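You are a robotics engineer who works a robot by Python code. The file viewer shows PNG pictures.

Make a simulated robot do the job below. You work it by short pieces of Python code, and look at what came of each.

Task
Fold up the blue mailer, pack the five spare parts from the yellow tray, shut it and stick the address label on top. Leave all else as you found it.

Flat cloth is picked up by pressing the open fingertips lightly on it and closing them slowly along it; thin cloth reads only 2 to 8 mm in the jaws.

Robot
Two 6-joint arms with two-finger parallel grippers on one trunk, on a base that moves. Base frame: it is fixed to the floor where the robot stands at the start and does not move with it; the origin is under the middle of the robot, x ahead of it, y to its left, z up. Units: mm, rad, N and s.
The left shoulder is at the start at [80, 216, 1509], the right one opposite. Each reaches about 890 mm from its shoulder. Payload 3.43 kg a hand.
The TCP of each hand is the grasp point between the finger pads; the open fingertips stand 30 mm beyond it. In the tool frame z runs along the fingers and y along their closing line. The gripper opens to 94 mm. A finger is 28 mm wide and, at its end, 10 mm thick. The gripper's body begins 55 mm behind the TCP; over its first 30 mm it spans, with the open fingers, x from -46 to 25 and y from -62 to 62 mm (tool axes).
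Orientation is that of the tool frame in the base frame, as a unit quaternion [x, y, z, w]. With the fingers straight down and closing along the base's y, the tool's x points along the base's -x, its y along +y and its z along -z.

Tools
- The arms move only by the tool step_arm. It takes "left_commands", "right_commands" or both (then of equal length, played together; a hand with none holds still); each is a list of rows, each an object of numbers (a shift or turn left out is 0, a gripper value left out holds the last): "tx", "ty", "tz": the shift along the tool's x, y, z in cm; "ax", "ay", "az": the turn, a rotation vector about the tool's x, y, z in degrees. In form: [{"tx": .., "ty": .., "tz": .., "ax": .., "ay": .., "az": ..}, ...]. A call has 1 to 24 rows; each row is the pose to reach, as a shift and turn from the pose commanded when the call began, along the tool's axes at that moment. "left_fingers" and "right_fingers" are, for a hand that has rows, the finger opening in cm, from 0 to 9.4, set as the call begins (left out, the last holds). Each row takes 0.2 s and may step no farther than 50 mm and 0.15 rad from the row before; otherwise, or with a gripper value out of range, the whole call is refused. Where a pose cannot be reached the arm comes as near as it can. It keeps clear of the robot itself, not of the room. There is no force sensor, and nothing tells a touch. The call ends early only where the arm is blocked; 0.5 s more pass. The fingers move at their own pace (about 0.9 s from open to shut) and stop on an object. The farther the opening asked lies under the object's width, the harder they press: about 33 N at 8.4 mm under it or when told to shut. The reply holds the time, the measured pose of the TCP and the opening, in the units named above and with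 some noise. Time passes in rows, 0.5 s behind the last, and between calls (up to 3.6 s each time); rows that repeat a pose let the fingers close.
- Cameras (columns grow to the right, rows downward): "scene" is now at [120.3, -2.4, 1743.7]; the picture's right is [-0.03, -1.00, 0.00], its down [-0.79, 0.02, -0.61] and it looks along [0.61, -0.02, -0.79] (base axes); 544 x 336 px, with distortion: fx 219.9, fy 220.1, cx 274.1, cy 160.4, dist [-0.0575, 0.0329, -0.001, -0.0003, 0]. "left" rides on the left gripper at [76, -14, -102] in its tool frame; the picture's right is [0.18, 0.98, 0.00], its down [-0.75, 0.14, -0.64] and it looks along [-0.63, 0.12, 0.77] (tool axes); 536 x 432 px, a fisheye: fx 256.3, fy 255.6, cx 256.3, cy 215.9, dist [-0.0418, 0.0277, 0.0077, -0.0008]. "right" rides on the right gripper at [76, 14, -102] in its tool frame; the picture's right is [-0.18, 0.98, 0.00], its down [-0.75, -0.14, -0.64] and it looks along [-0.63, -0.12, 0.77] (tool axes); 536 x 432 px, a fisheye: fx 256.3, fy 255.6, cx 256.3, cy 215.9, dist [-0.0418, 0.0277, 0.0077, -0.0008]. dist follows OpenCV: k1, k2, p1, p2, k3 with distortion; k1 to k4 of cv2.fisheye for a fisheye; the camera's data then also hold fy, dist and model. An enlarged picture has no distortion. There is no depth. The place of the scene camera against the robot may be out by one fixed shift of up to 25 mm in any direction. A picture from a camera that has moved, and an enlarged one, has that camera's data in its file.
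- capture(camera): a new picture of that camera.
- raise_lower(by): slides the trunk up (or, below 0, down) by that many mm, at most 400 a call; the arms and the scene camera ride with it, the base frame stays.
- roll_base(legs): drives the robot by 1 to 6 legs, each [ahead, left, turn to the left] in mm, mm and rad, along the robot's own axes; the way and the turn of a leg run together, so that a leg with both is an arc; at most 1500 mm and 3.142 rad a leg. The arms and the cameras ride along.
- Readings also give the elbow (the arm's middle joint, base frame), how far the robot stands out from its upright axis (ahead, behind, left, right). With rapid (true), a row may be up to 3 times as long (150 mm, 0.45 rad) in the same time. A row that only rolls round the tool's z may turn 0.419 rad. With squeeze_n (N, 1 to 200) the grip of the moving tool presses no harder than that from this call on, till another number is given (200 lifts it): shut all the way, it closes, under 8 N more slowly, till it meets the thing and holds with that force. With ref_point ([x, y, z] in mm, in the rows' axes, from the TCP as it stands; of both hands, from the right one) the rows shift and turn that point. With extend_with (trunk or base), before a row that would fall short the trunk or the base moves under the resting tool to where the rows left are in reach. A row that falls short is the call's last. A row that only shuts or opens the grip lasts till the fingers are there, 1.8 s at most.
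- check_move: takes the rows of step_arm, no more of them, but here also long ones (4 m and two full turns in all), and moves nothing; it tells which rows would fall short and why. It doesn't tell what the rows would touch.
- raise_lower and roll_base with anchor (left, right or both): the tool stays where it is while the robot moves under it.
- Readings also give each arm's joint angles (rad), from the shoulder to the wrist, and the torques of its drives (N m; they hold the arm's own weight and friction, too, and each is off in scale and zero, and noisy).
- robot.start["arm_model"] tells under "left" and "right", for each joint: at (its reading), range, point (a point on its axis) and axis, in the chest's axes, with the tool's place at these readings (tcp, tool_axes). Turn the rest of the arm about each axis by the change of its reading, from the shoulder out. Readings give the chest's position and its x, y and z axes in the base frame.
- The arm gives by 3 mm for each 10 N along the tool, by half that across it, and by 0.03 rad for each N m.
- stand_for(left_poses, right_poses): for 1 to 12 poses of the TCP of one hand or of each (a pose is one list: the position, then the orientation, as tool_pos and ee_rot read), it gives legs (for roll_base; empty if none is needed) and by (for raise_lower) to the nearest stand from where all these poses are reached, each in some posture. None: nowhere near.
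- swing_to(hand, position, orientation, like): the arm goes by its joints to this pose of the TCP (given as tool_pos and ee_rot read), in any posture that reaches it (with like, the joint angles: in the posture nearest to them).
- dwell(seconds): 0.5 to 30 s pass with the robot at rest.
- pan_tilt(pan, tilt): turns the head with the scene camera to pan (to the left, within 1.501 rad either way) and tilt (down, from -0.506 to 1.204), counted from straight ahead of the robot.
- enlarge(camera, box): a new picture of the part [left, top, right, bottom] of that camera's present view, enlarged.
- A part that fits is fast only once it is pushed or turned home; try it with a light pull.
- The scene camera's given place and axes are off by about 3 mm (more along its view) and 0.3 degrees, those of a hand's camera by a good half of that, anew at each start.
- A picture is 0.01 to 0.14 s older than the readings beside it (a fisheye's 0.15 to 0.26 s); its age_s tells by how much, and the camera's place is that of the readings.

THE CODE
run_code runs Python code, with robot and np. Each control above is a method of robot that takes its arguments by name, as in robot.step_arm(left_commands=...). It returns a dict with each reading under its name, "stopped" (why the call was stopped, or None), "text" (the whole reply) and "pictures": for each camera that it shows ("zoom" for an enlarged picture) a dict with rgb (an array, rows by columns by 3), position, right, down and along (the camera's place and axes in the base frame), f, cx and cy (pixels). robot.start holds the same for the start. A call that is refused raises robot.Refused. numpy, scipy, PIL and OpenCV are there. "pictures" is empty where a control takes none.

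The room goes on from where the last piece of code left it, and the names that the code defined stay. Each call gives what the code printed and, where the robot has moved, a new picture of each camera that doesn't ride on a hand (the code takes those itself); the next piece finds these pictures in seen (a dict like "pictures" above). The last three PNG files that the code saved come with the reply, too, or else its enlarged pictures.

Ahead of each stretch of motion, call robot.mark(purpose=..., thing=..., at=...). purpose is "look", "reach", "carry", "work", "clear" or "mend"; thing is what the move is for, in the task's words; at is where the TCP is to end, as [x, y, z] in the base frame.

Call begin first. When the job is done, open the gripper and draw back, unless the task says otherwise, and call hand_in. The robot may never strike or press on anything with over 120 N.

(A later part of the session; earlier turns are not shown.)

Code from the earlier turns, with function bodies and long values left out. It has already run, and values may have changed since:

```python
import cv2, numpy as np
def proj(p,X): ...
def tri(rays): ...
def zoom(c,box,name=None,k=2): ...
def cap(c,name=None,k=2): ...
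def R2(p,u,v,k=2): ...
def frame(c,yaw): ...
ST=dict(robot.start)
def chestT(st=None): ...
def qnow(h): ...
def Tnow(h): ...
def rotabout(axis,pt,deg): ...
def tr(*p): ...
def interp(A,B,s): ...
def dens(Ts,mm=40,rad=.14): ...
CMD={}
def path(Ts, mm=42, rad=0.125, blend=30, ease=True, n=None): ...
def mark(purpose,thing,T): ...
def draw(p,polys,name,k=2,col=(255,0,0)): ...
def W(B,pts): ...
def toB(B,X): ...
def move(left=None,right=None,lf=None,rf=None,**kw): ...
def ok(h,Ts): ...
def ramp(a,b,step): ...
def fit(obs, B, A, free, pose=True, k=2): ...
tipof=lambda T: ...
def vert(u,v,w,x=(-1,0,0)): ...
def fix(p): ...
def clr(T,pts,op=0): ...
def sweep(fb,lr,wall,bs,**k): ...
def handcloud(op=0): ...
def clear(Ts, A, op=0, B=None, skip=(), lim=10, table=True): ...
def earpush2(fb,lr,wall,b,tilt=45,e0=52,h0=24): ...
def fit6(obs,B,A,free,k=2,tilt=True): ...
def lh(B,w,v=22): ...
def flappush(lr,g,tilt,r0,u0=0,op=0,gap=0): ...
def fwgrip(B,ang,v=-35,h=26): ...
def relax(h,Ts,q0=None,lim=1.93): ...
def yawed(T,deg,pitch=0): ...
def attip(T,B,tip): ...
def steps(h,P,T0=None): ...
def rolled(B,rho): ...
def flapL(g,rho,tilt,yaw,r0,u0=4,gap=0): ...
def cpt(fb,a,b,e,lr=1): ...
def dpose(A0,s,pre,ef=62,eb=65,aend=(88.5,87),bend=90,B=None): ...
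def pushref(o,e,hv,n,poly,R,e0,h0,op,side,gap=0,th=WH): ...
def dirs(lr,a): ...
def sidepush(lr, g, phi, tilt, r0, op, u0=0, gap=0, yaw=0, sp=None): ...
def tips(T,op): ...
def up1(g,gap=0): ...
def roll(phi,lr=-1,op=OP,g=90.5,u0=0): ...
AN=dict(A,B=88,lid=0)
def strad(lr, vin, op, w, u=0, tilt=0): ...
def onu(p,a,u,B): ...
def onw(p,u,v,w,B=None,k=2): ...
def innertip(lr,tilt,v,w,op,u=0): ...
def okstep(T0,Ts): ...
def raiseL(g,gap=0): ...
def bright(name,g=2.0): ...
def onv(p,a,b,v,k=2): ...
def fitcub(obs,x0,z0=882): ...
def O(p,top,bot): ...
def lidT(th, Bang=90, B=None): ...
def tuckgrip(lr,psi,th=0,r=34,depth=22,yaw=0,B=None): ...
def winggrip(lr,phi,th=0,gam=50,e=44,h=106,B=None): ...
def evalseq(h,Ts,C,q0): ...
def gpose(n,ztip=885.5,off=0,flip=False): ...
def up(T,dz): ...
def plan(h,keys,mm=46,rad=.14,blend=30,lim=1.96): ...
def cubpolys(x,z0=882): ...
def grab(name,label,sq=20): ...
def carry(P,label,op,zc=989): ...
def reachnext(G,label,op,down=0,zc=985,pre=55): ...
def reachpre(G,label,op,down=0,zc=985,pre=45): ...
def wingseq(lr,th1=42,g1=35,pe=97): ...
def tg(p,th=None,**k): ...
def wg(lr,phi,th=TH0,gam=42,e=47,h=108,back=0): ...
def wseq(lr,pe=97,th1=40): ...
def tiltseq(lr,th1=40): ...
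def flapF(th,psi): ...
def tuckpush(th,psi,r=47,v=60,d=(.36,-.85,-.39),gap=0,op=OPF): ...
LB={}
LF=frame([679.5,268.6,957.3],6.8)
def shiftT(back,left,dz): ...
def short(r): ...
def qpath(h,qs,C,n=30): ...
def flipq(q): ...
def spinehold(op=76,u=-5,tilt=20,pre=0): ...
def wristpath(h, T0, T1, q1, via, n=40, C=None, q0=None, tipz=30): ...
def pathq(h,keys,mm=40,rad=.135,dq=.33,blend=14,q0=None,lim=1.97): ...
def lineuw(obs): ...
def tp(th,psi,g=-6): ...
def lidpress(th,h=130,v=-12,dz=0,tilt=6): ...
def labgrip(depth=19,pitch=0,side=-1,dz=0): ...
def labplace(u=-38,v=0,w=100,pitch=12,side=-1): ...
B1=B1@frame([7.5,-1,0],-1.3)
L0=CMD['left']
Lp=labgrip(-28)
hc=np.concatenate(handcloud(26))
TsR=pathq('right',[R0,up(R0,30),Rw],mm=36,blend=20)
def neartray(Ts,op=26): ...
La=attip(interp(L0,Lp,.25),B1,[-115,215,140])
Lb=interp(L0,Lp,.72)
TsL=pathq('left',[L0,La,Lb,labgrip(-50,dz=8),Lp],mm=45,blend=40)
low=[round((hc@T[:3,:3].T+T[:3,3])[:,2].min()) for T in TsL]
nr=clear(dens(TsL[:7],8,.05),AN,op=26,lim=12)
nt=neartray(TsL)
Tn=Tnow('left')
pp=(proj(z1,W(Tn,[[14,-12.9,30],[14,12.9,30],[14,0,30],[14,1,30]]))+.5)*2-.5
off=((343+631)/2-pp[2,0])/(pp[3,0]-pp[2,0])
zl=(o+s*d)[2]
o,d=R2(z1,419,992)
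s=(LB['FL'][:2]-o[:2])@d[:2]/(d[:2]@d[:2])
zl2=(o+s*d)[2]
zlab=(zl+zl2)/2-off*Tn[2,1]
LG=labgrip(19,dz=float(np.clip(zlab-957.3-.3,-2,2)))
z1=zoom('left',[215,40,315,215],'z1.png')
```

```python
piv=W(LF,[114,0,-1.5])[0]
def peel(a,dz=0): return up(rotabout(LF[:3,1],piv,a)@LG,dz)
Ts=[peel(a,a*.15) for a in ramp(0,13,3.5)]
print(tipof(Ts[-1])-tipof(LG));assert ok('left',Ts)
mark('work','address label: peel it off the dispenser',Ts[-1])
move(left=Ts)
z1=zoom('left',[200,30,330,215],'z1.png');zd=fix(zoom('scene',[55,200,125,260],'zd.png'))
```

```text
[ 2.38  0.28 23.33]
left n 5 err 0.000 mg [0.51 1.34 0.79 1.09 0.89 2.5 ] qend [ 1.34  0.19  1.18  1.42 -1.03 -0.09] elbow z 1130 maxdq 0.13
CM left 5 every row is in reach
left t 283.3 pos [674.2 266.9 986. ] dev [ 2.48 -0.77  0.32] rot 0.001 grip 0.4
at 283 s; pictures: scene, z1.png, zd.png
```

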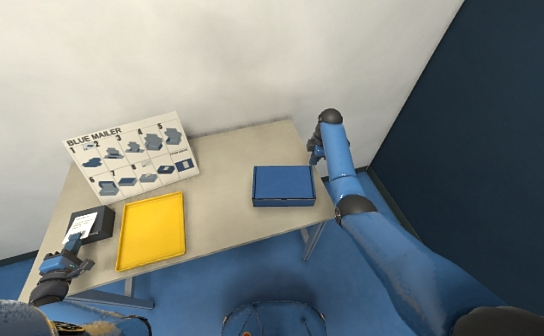

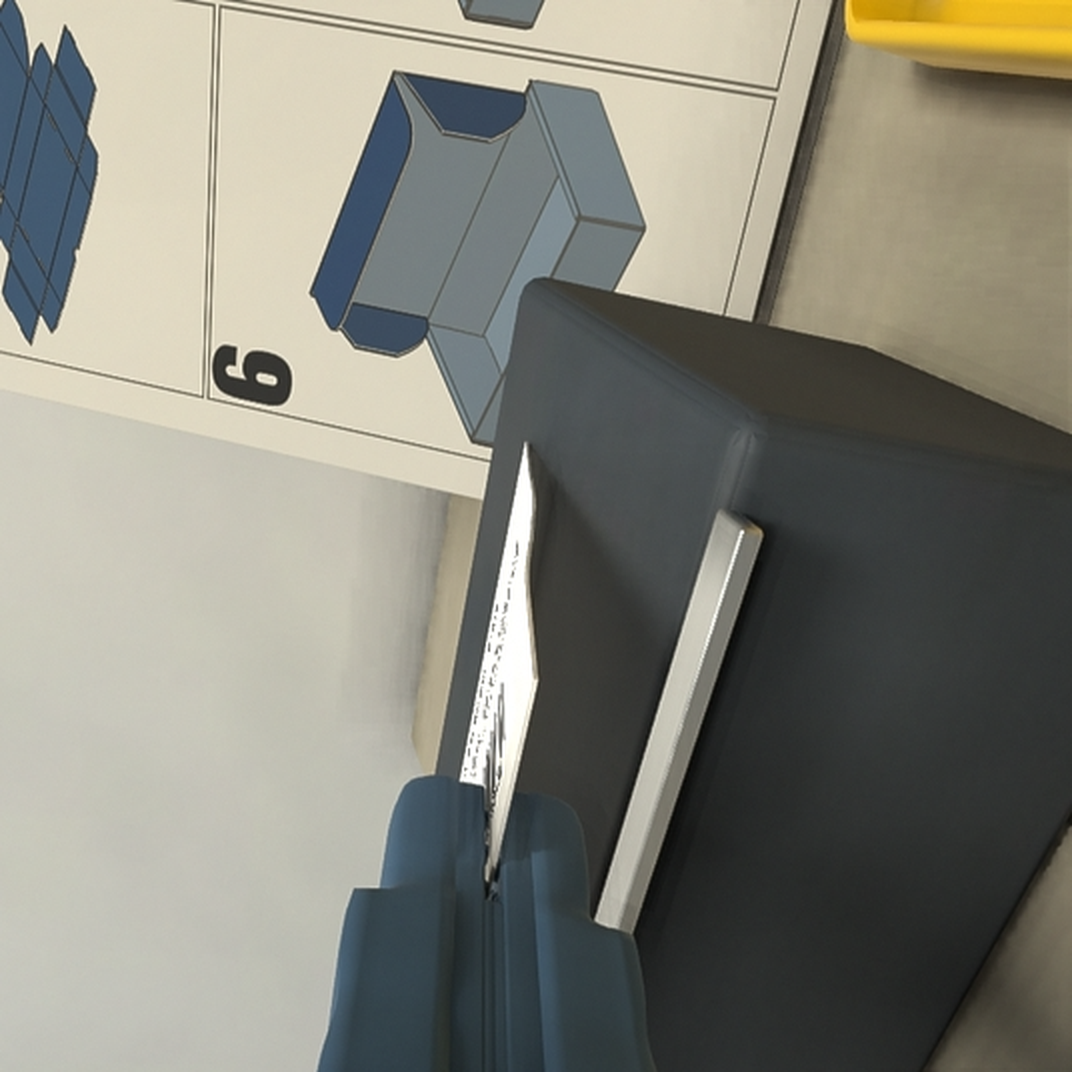

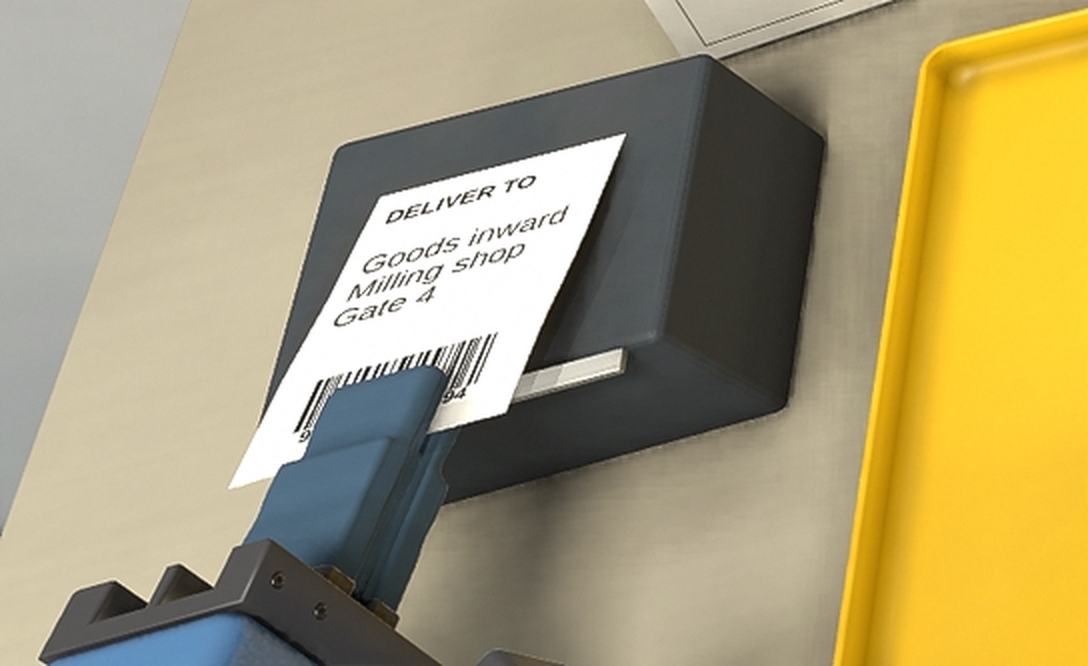

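```python
Ts=path([CMD['left'],peel(18,5),peel(22,14),peel(22,62)],mm=16,rad=.06,blend=10);assert ok('left',Ts)
mark('work','address label: peel it off the dispenser',Ts[-1])
move(left=Ts)
z1=zoom('left',[200,30,350,215],'z1.png');zd=fix(zoom('scene',[45,195,125,260],'zd.png'))
```

```text
left n 7 err 0.000 mg [0.53 1.32 1.01 1.5  0.86 2.62] qend [ 1.31  0.17  1.56  1.06 -1.14  0.38] elbow z 1127 maxdq 0.11
CM left 7 every row is in reach
left t 285.1 pos [ 680.1  268.4 1063.6] dev [ 2.56  0.03 -0.85] rot 0.003 grip 0.4
at 285 s; pictures: scene, z1.png, zd.png
```

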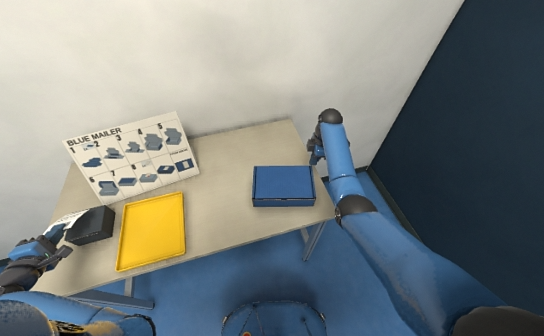

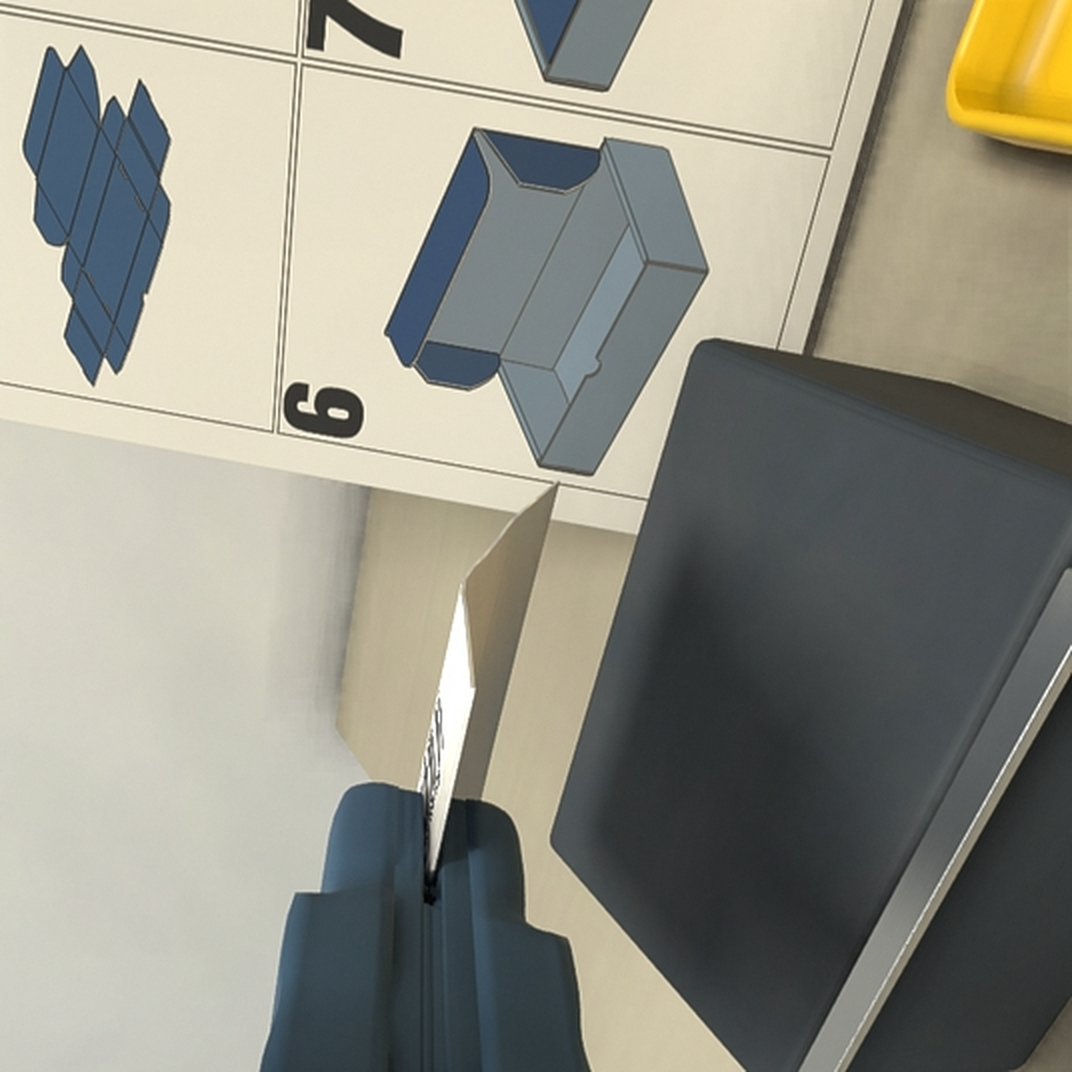

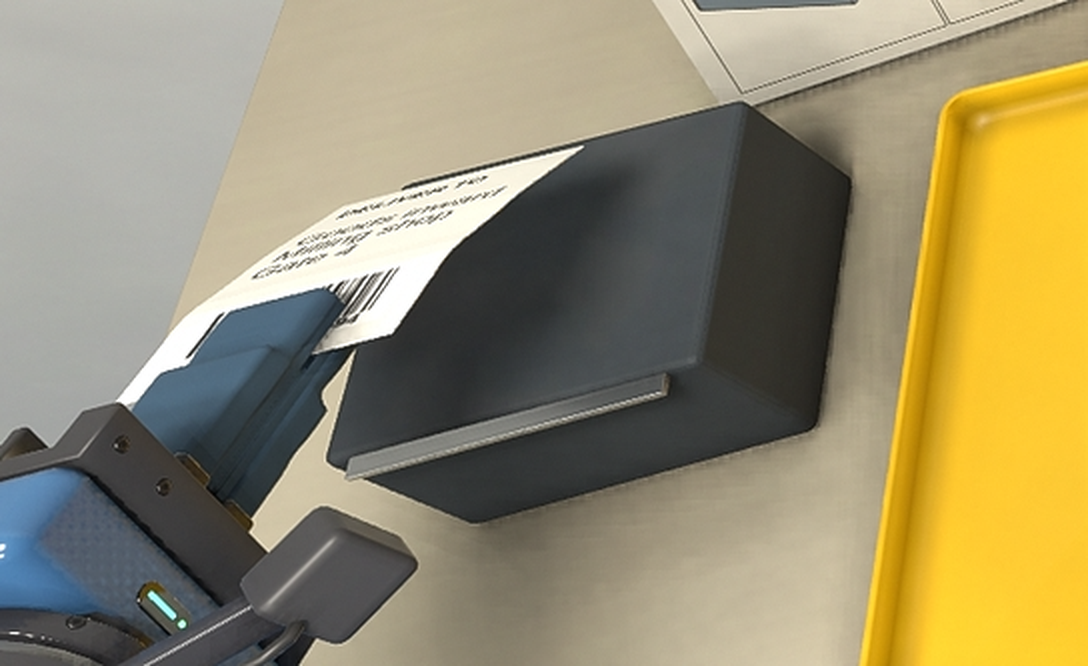

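```python
q=dict(zd);q['position']=zd['position']+[1,2.5,0];Tn=Tnow('left')
for n,a,b in [('front R',(473,688),(396,333)),('kink R',(463,585),(448,252)),('mid R',(517,515),(520,197)),('far R',(557,482),(584,147))]:
    X,e=tri([R2(z1,*a),R2(q,*b)]);print(n,X,'tool',toB(Tn,X),e)
zs=fix(zoom('scene',[245,160,325,215],'zs.png'));pr=cap('right','r.png')
obs=[(zs,'oL',2,168,68),(zs,'oL',1,147,464),(zs,'oR',2,861,62),(zs,'oR',1,918,458),(zs,'F',2,160,482),(zs,'F',1,905,474),(zs,'lid',2,182,462),(zs,'lid',1,882,455),(zs,'oL',0,163,565),(zs,'oR',0,887,556)]
Bs,As=fit(obs,B1,AN,['F','lid'])
obs=[(pr,'oR',3,441,196),(pr,'oR',0,737,164),(pr,'oR',2,423,259),(pr,'oR',1,799,216),(pr,'F',1,811,223)]
Bh,Ah=fit(obs,B1,AN,['F'])
```

```text
front R [ 693.56  233.16 1061.44] tool [36.6  -1.53  9.26] [1.7, 1.7]
kink R [ 727.04  238.15 1047.7 ] tool [35.69 -1.5  45.78] [1.3, 1.3]
mid R [ 756.62  240.26 1025.64] tool [37.18  7.83 81.51] [1.3, 1.3]
far R [ 788.11  245.59 1000.91] tool [ 35.73  18.78 120.36] [1.7, 1.7]
shift [ 0.97 -1.99  0.16] {'F': np.float64(84.9), 'lid': np.float64(92.2)} res [0.6 0.3 0.2 0.5 1.2 1.4 1.  1.6 0.8 1.2]
shift [5.07 0.99 0.33] {'F': np.float64(85.6)} res [1.  0.1 1.  2.3 0.1]
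at 285 s; pictures: zs.png, r.png
```

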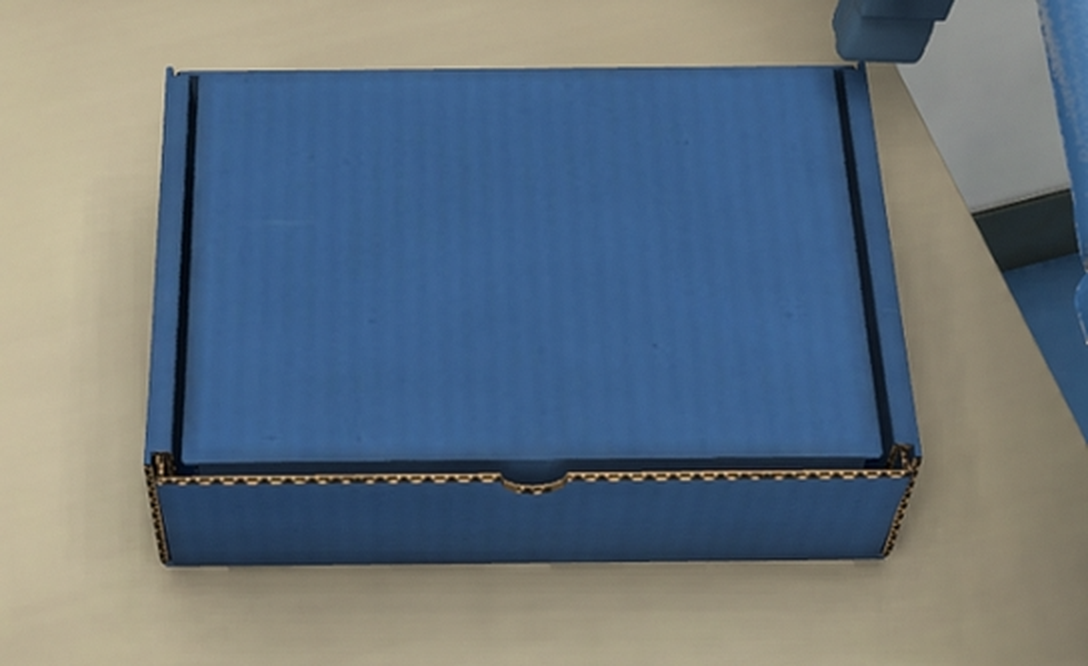

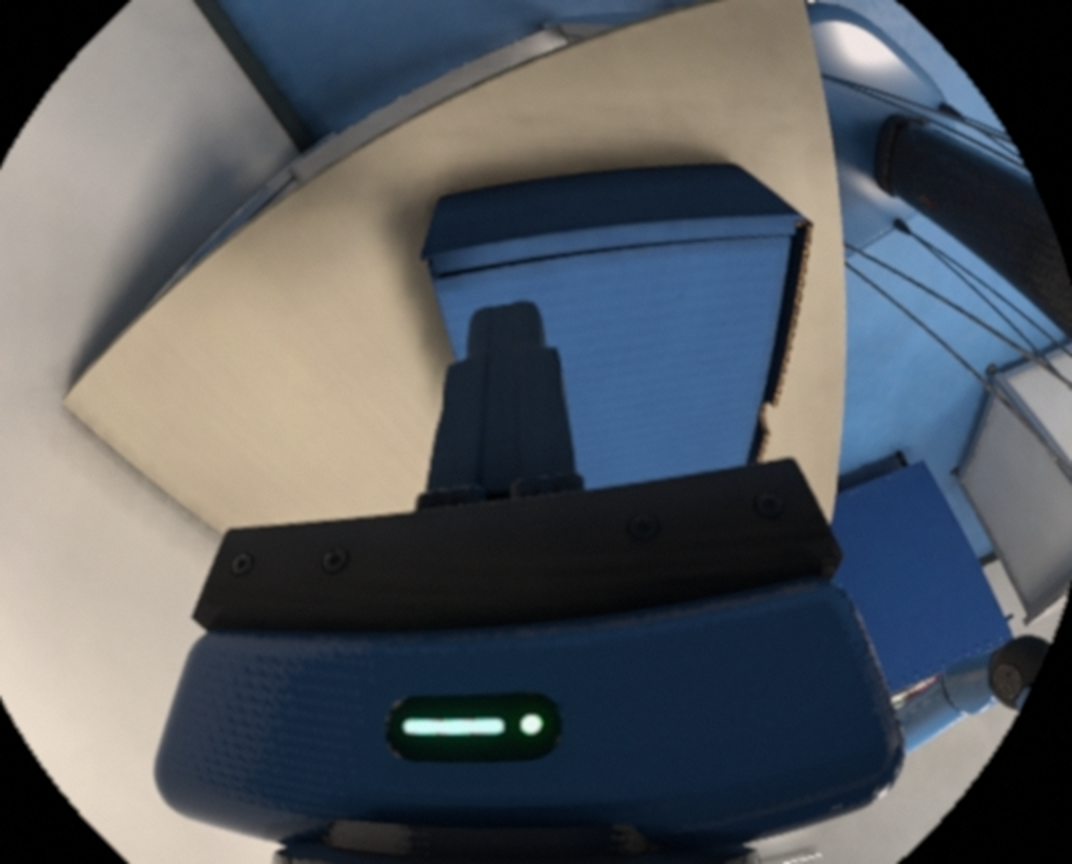

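```python
B1=B1@frame([2.7,0,0],0.2);AN.update(lid=92.2,F=85)
def lidw(u): return 79.6-(79-u)*np.tan(np.radians(2.2))
VL=-20.0
Lpre=labplace(u=57.5-78,v=VL-1.2,w=lidw(57)+50+14,pitch=20)
Lend=labplace(u=-34.7,v=VL-1.2,w=lidw(-35)+13.5,pitch=20)
L0=CMD['left']
Lm=interp(L0,Lpre,.5);Lm=rotabout(-Lm[:3,0],tipof(Lm),5)@Lm;Lm[:3,3]=[745,-110,1068]
print(B1[:3,:3].T@Lm[:3,2])
TsL=pathq('left',[L0,Lm,up(Lpre,12),Lpre],mm=42,blend=30)
qs,e,mg,el=evalseq('left',TsL+[Lend],chestT(),qnow('left'));print(len(TsL),okstep(L0,TsL),mg,qs[-2:],qs[:,4].max())
print([W(T,[0,20,120])[0].round().tolist() for T in TsL])
clear([Lend],AN,op=6,lim=12);print(ok('left',TsL+[Lend,Lend@tr(0,0,-35)]))
def press(u,op=0,dz=0,v=VL): return B1@rotabout([0,-1,0],[u,v,lidw(u)],2.2)@vert(u,v,lidw(u)+.5+dz,x=(0,-1,0))
print(toB(B1,press(0)@[0,20,30,1])[:3] if False else [toB(B1,W(press(0),[0,s*20,30])[0]) for s in(1,-1)],lidw(20),lidw(-20))
print(ok('right',path([CMD['right'],press(38.5,dz=25),press(38.5,dz=-3),press(-18,dz=12),press(-18,dz=-4)])))
```

```text
[ 0.89  0.13 -0.44]
20 [40.94  0.02] [0.59 0.85 0.46 1.66 0.87 0.04] [[-0.77  0.15  1.47 -1.04 -0.84  2.74]
 [-0.79  0.15  1.3  -1.2  -0.79  2.96]] -0.6499905250885161
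[[785.0, 255.0, 1001.0], [792.0, 214.0, 1000.0], [798.0, 172.0, 1000.0], [805.0, 130.0, 1000.0], [812.0, 88.0, 999.0], [819.0, 46.0, 999.0], [825.0, 4.0, 998.0], [832.0, -38.0, 998.0], [839.0, -80.0, 998.0], [844.0, -122.0, 997.0], [846.0, -165.0, 996.0], [847.0, -207.0, 994.0], [848.0, -250.0, 993.0], [850.0, -292.0, 992.0], [851.0, -335.0, 991.0], [852.0, -377.0, 989.0], [853.0, -420.0, 988.0], [854.0, -462.0, 987.0], [855.0, -505.0, 984.0], [856.0, -516.0, 973.0]]
near: {('finger', 'lid'): (5.5, 0), ('finger', 'F'): (11.4, 0)}
left n 22 err 0.000 mg [0.59 0.85 0.46 1.66 0.87 0.04] qend [-0.86  0.07  1.43 -1.17 -0.86  2.92] elbow z 1113 maxdq 0.23
CM left 22 left hand would fall short: row 7, 8, 9, 10, 11, 12, 13, 14, 15, 16, 17, 18, 19, 20, 21, 22 (row 7: the arm would meet the robot's body; short by 5.0 mm and 0.0 rad; another posture of the arm reaches the last pose; with extend_with the robot looks for a place from which the rows are in reach)
False
[array([-20. , -20. ,  76.3]), array([ 19.97, -20.  ,  77.83])] 77.33344862601407 75.79680362670157
right n 6 err 0.000 mg [1.59 1.47 0.95 2.78 0.27 1.52] qend [-0.27  0.51  1.2  -0.01 -1.67 -1.28] elbow z 1180 maxdq 0.22
CM right 6 every row is in reach
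True
at 285 s; pictures: scene
```

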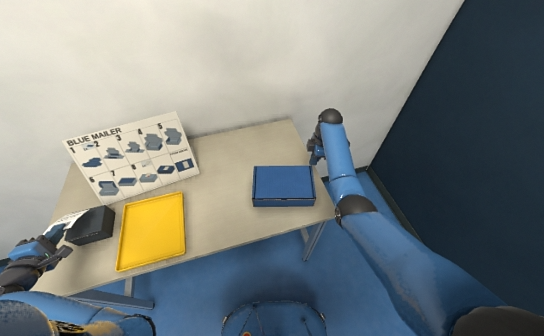

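```python
PP=22;c_,s_=np.cos(np.radians(PP)),np.sin(np.radians(PP))
Lpre=labplace(u=57.5-(90.4*c_-20.3*s_),v=VL-1.2,w=lidw(57)+90.4*s_+20.3*c_+14,pitch=PP)
Lend=labplace(u=-34.5,v=VL-1.2,w=lidw(-35)+13.5,pitch=PP)
for x,y in ((765,20),(785,10),(800,0)):
    Lm=interp(L0,Lpre,.38);Lm=rotabout(-Lm[:3,0],tipof(Lm),5)@Lm;Lm[:3,3]=[x,y,1066]
    Lm2=interp(L0,Lpre,.7);Lm2=rotabout(-Lm2[:3,0],tipof(Lm2),4)@Lm2;Lm2[:3,3]=[x,-250,1060]
    TsL=pathq('left',[L0,Lm,Lm2,up(Lpre,12),Lpre],mm=44,blend=30)
    if len(TsL)>22: TsL=pathq('left',[L0,Lm,Lm2,up(Lpre,12),Lpre],mm=47,blend=30)
    g=ok('left',TsL+[Lend,Lend@tr(0,0,-35)])
    if g: break
far=np.array([W(T,[0,20,120])[0] for T in TsL]);print(g,len(TsL),okstep(L0,TsL),far.max(0),far.min(0))
assert g and far[:,0].max()<915
mark('carry','address label to the top of the mailer',Lend)
move(left=TsL)
pl=cap('left','l.png');zs=fix(zoom('scene',[245,150,325,215],'zs.png'));pr=cap('right','r.png')
```

```text
left n 21 err 0.000 mg [0.6  0.9  0.52 1.74 0.88 0.11] qend [-0.85  0.07  1.46 -1.1  -0.88  2.86] elbow z 1113 maxdq 0.22
CM left 21 every row is in reach
True 19 [43.69  0.02] [ 863.65  254.74 1000.21] [ 788.87 -516.43  973.18]
left t 289.3 pos [ 754.8 -498.8 1036.6] dev [ 1.32 -0.73 -0.08] rot 0.003 grip 0.4
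at 289 s; pictures: scene, l.png, zs.png, r.png
```

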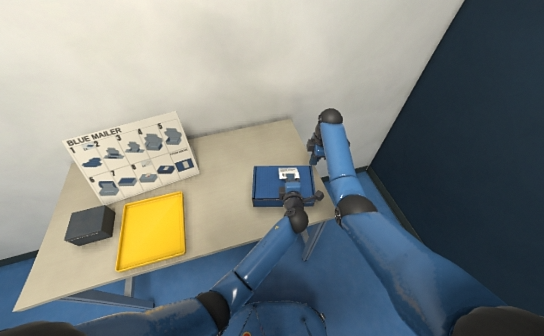

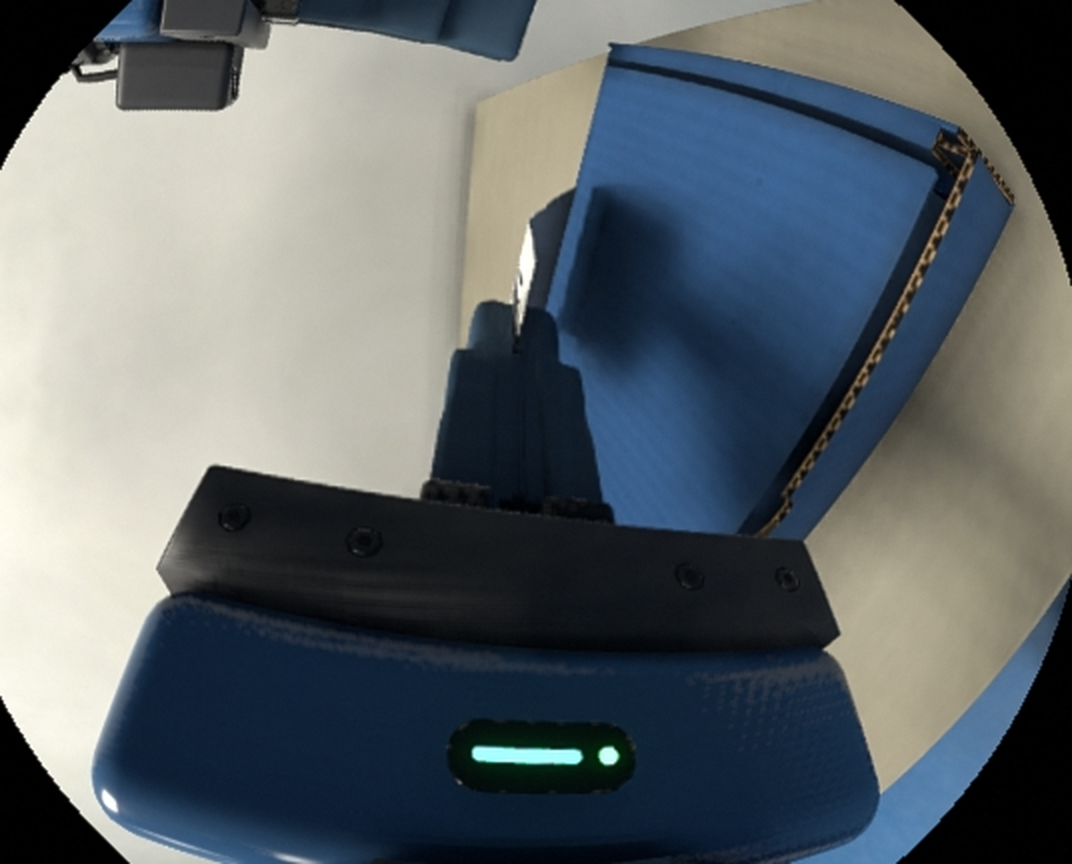

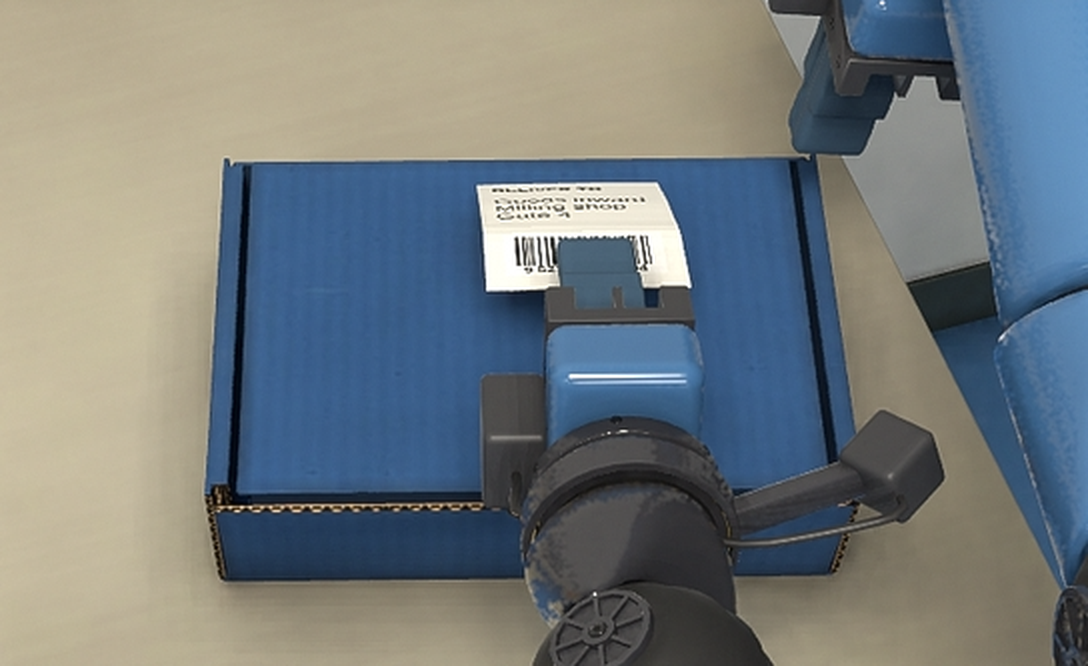

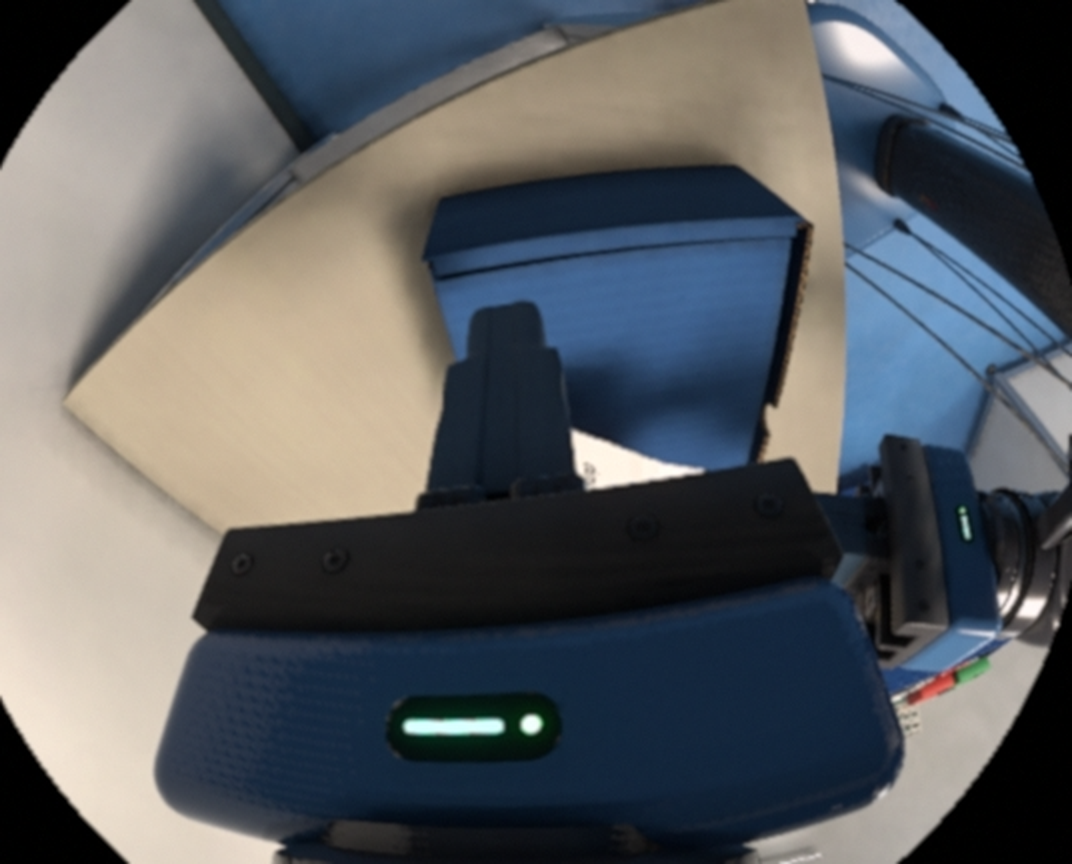

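```python
Tn=Tnow('left');wf=toB(B1,W(Tn,[0,0,10])[0])[2];wk=toB(B1,W(Tn,[0,20.3,120.4])[0])[2];print(wf,wk)
for n,p,w in [('front L',(486,291),wf),('front R',(691,287),wf),('far L',(476,185),wk),('far R',(657,182),wk),('box BL',(227,159),78),('box BR',(812,156),78),('box FL',(207,494),78),('lid FL',(238,493),73.7)]:
    print(n,onw(zs,*p,w))
z1=zoom('left',[240,70,330,180],'z1.png');bright('z1.png',1.5)
X,e=tri([R2(pl,577,187),R2(zs,657,182)]);print(toB(B1,X),e)
```

```text
152.83917105486648 92.50996432818067
front L [-39.12  16.86 152.84]
front R [-38.32 -58.97 152.84]
far L [52.08 17.52 92.51]
far R [ 52.66 -57.78  92.51]
box BL [ 77.44 123.11  78.  ]
box BR [  75.85 -126.92   78.  ]
box FL [-81.89 123.77  78.  ]
lid FL [-79.34 112.28  73.7 ]
[ 49.54 -57.43  97.19] [0.3, 0.3]
at 289 s; pictures: z1.png
```

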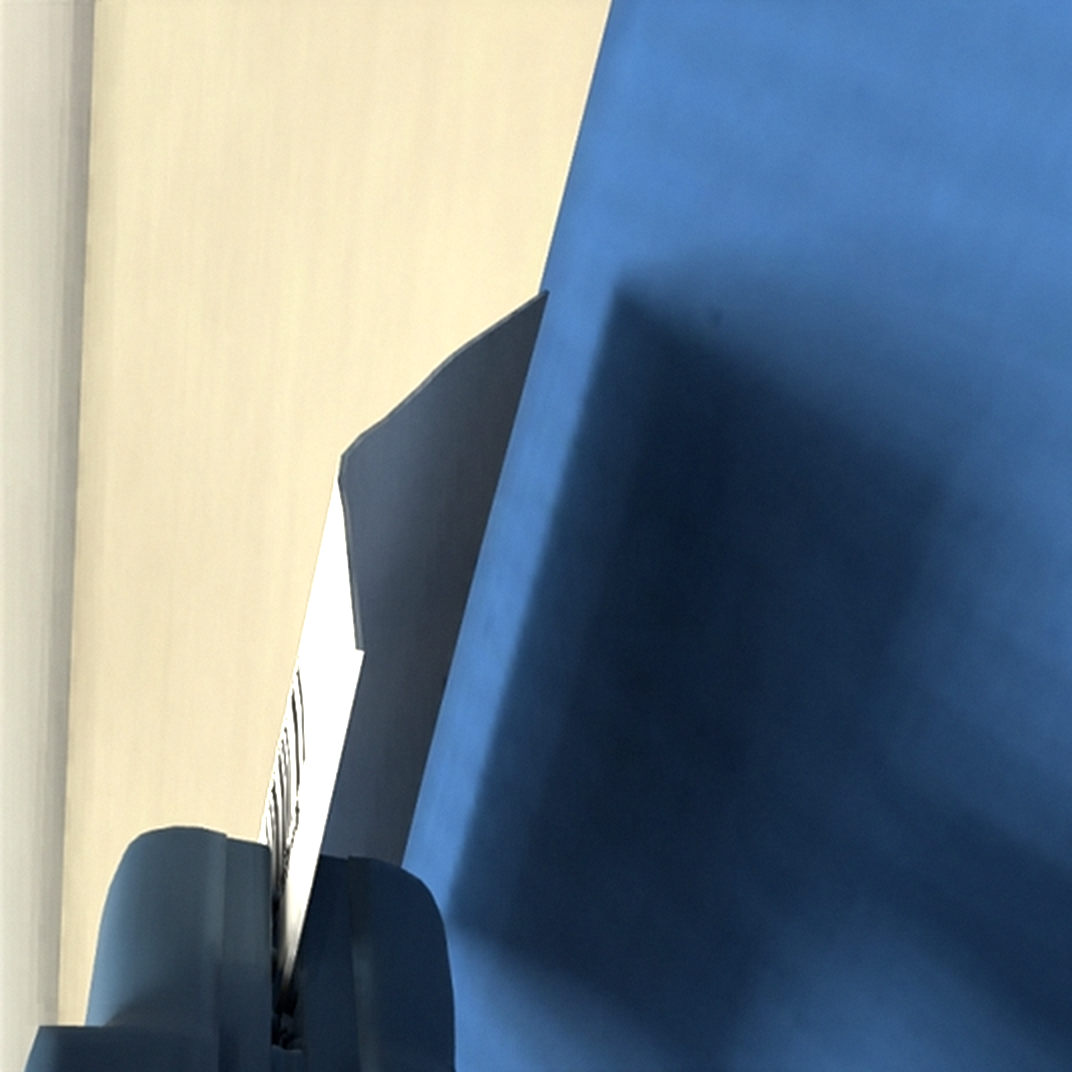

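```python
def lay(h):
    hh=h-6.7;d=16.7+(np.sqrt(75.6**2-hh**2) if hh>16 else min(np.sqrt(75.6**2-hh**2),38+np.sqrt(38**2-min(hh,37)**2))) if h<52.7 else 76.3
    u=58-d+.3;w=np.interp(h,[13.5,52.7],[lidw(-35),lidw(57)])+h
    return rotabout([0,0,1],W(B1,[0,VL,0])[0],-.6)@labplace(u=u,v=VL-2,w=w,pitch=PP)
keys=[CMD['left']]+[lay(h) for h in (58,52.6,46,40,33,26,20,13.8)]
TsL=path(keys,mm=8,blend=3);print(len(TsL),[toB(B1,tipof(T)).round(1).tolist() for T in TsL])
Rp=press(39,dz=16)
TsR=pathq('right',[CMD['right'],attip(Rp,B1,[44,-60,128]),up(Rp,14),Rp],mm=24,blend=14);print(len(TsR))
assert ok('left',TsL) and ok('right',TsR+[press(39,dz=-3)])
n=len(TsL)+2
mark('carry','address label onto the lid',TsL[-1])
move(left=TsL,right=[CMD['right']]*max(0,n-len(TsR))+TsR)
pl=cap('left','l.png');zs=fix(zoom('scene',[245,150,325,215],'zs.png'));z1=zoom('left',[215,60,335,200],'z1.png');bright('z1.png',1.5)
```

```text
9 [[-18.4, -21.5, 141.0], [-18.3, -21.8, 133.6], [-21.2, -21.8, 127.0], [-24.8, -21.7, 120.5], [-27.8, -21.7, 113.8], [-30.2, -21.7, 106.8], [-31.7, -21.7, 99.6], [-32.9, -21.7, 92.3], [-33.7, -21.6, 89.0]]
6
left n 9 err 0.000 mg [1.08 1.29 1.09 1.74 1.16 0.12] qend [-0.78  0.14  1.33 -1.12 -0.79  2.88] elbow z 1124 maxdq 0.03
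CM left 9 every row is in reach
right n 7 err 0.000 mg [1.62 1.45 0.81 2.78 0.26 1.51] qend [-0.25  0.72  0.85 -0.01 -1.53 -1.31] elbow z 1222 maxdq 0.08
CM right 7 every row is in reach
left t 292.0 pos [ 740.1 -494.9  978.8] dev [ 1.38  0.68 -1.49] rot 0.006 grip 0.4
right t 292.0 pos [ 839.  -510.3 1004.4] dev [ 2.89  1.41 -0.13] rot 0.002 grip 0.0
at 292 s; pictures: scene, l.png, zs.png, z1.png
```

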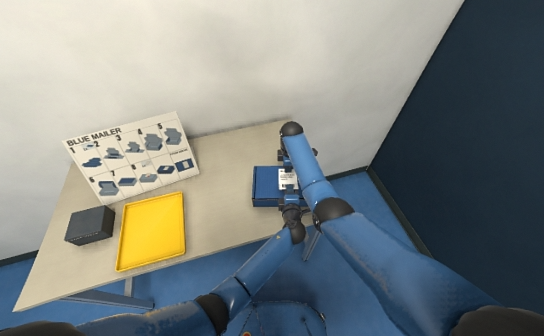

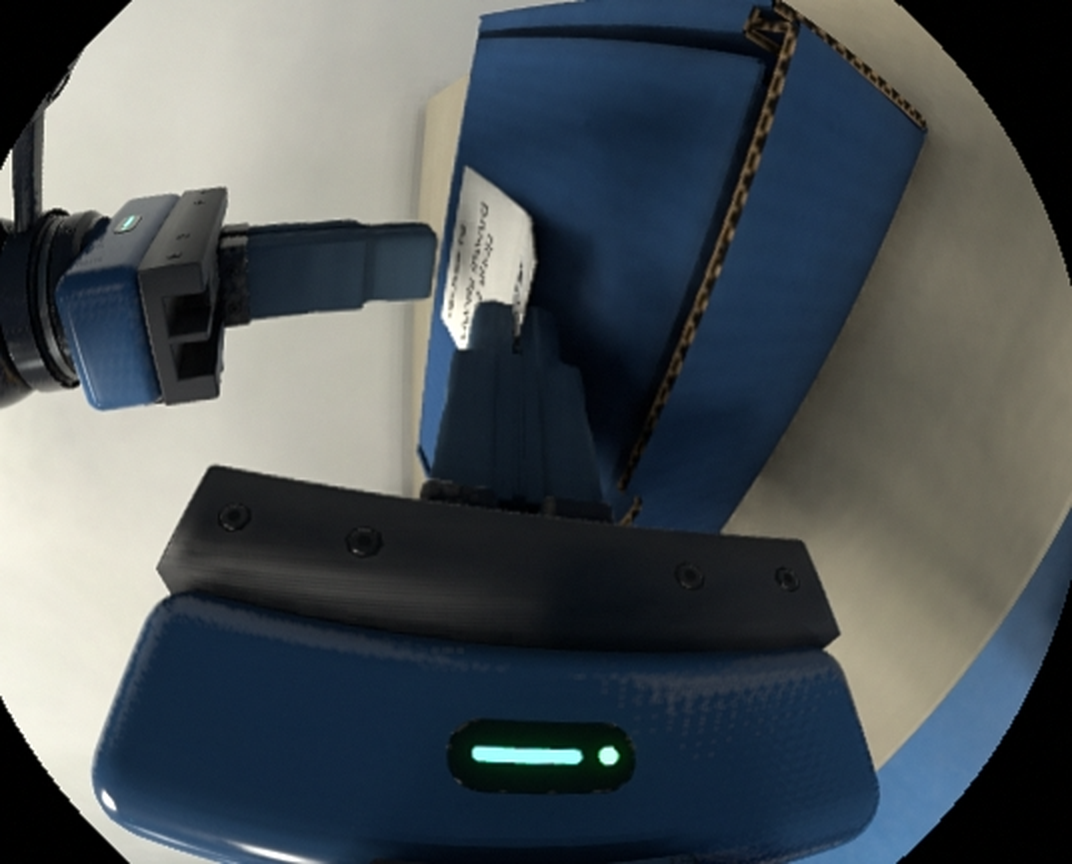

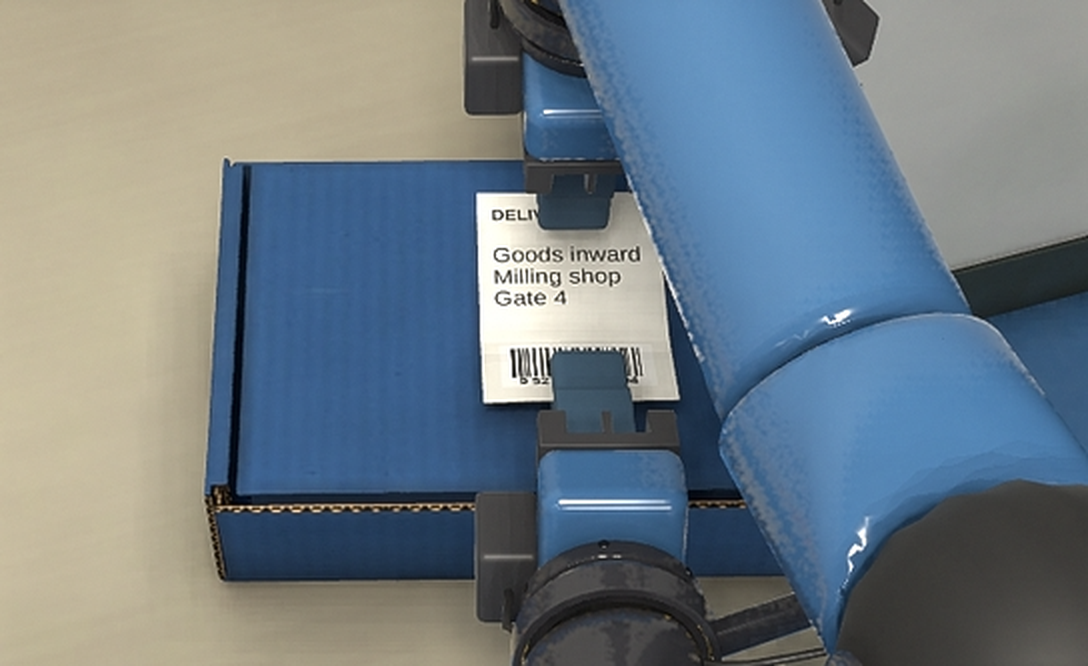

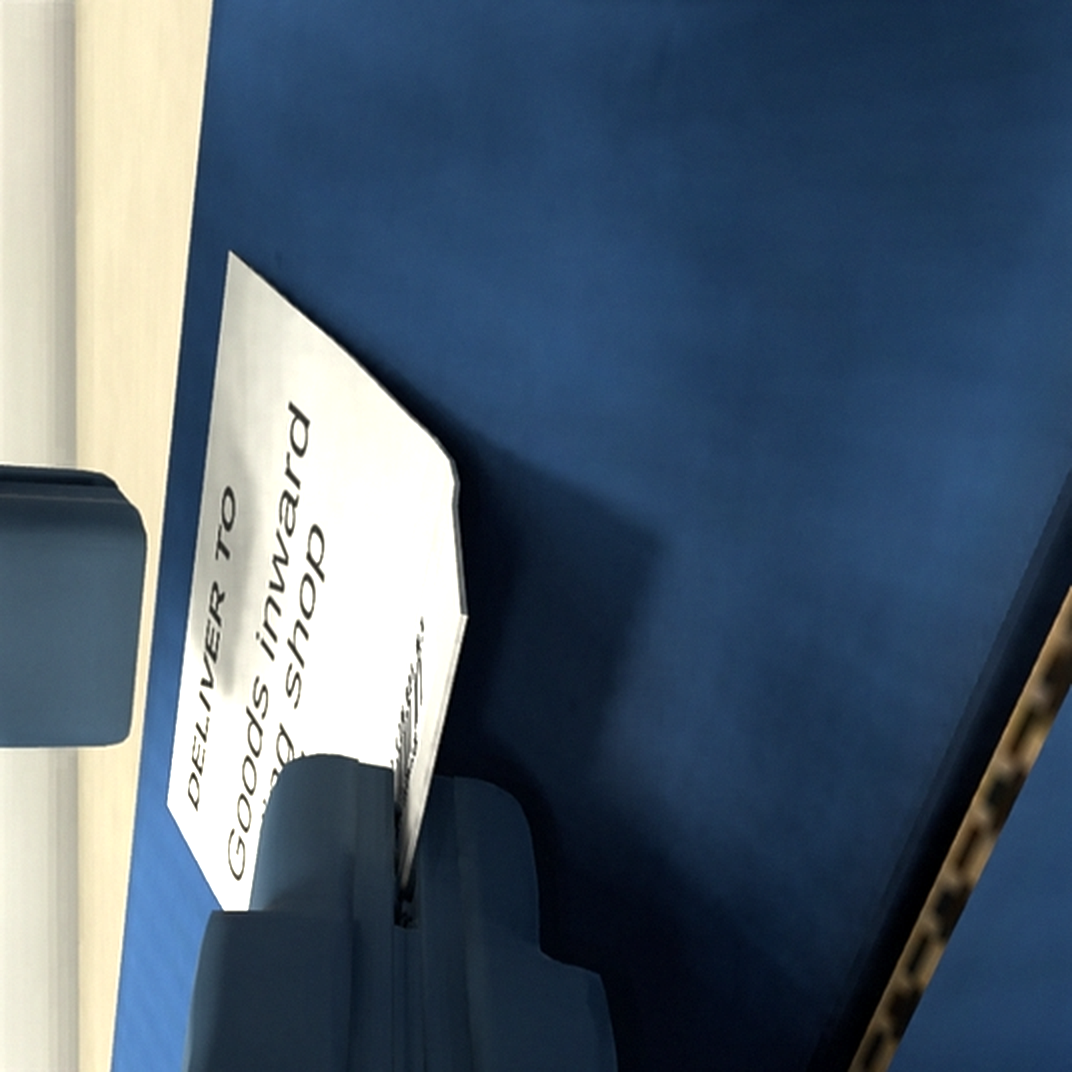

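```python
R1=press(37,dz=-4)
mark('work','address label: press its far end onto the lid',R1)
move(right=path([CMD['right'],R1],mm=9))
print('press depth',ST['right_tool_pos'][2]-R1[2,3])
L0=up(CMD['left'],1.5);La=L0@tr(0,0,-32)
Lb=attip(rotabout([0,0,1],tipof(La),-12)@La,B1,[-120,70,125])
TsL=pathq('left',[L0,La,Lb],mm=26,blend=12);assert ok('left',TsL)
mark('clear','address label',Lb)
move(left=[L0],lf=6)
move(left=TsL)
pl=cap('left','l.png');zs=fix(zoom('scene',[245,150,325,215],'zs.png'))
```

```text
right t 293.1 pos [ 837.8 -510.9  986.9] dev [2.9  0.59 2.43] rot 0.005 grip 0.0
press depth 2.4330099643966605
left n 7 err 0.000 mg [1.04 0.87 0.68 1.76 1.17 0.14] qend [-0.61 -0.29  1.89 -0.7  -0.56  2.34] elbow z 1113 maxdq 0.13
CM left 7 every row is in reach
left t 293.7 pos [ 739.2 -495.9  981.8] dev [ 0.48 -0.32  0.01] rot 0.002 grip 6.7
left t 296.2 pos [ 673.  -385.  1016.7] dev [ 1.34 -0.46  0.46] rot 0.008 grip 6.7
at 296 s; pictures: scene, l.png, zs.png
```

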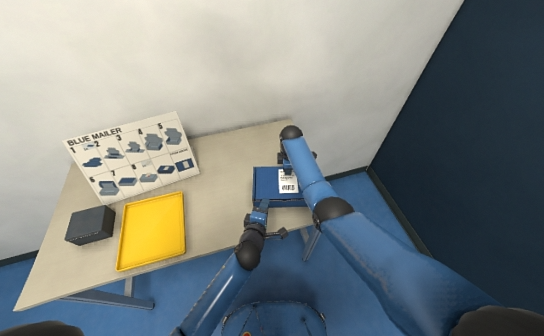

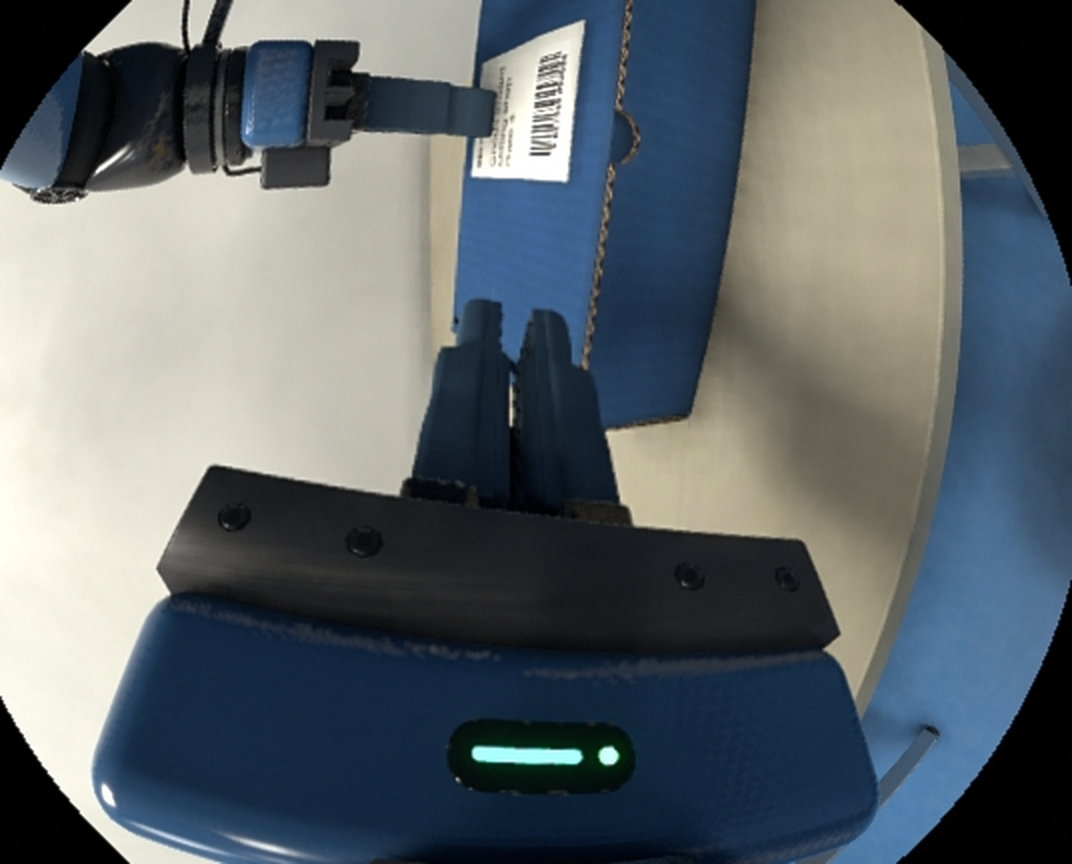

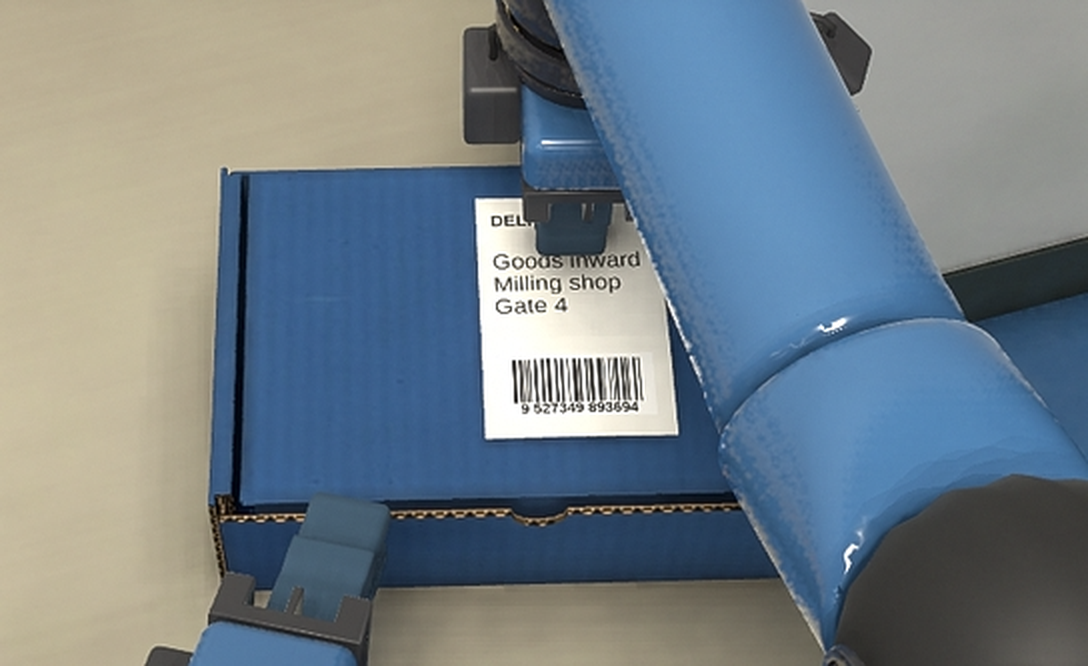

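```python
R0=CMD['right'];Ru_=press(30,dz=12)
mark('work','address label: press it down over its length',press(-20))
move(right=path([R0,up(R0,12),Ru_],mm=10,blend=5))
R2p=press(-20,dz=-7.5)
move(right=path([Ru_,press(-20,dz=12),press(-20,dz=4),R2p],mm=16,blend=6),rf=28)
print('press depth',ST['right_tool_pos'][2]-R2p[2,3],toB(B1,tipof(Tnow('right'))))
z1=zoom('left',[215,0,325,110],'z1.png');pr=cap('right','r.png')
```

```text
right t 297.2 pos [ 828.6 -507.8 1000.2] dev [1.19 2.34 0.01] rot 0.003 grip 0.0
right t 298.7 pos [ 780.4 -500.2  986.1] dev [1.47 1.23 7.32] rot 0.003 grip 27.7
press depth 7.320149295854208 [-18.47 -18.51  76.12]
at 299 s; pictures: scene, z1.png, r.png
```

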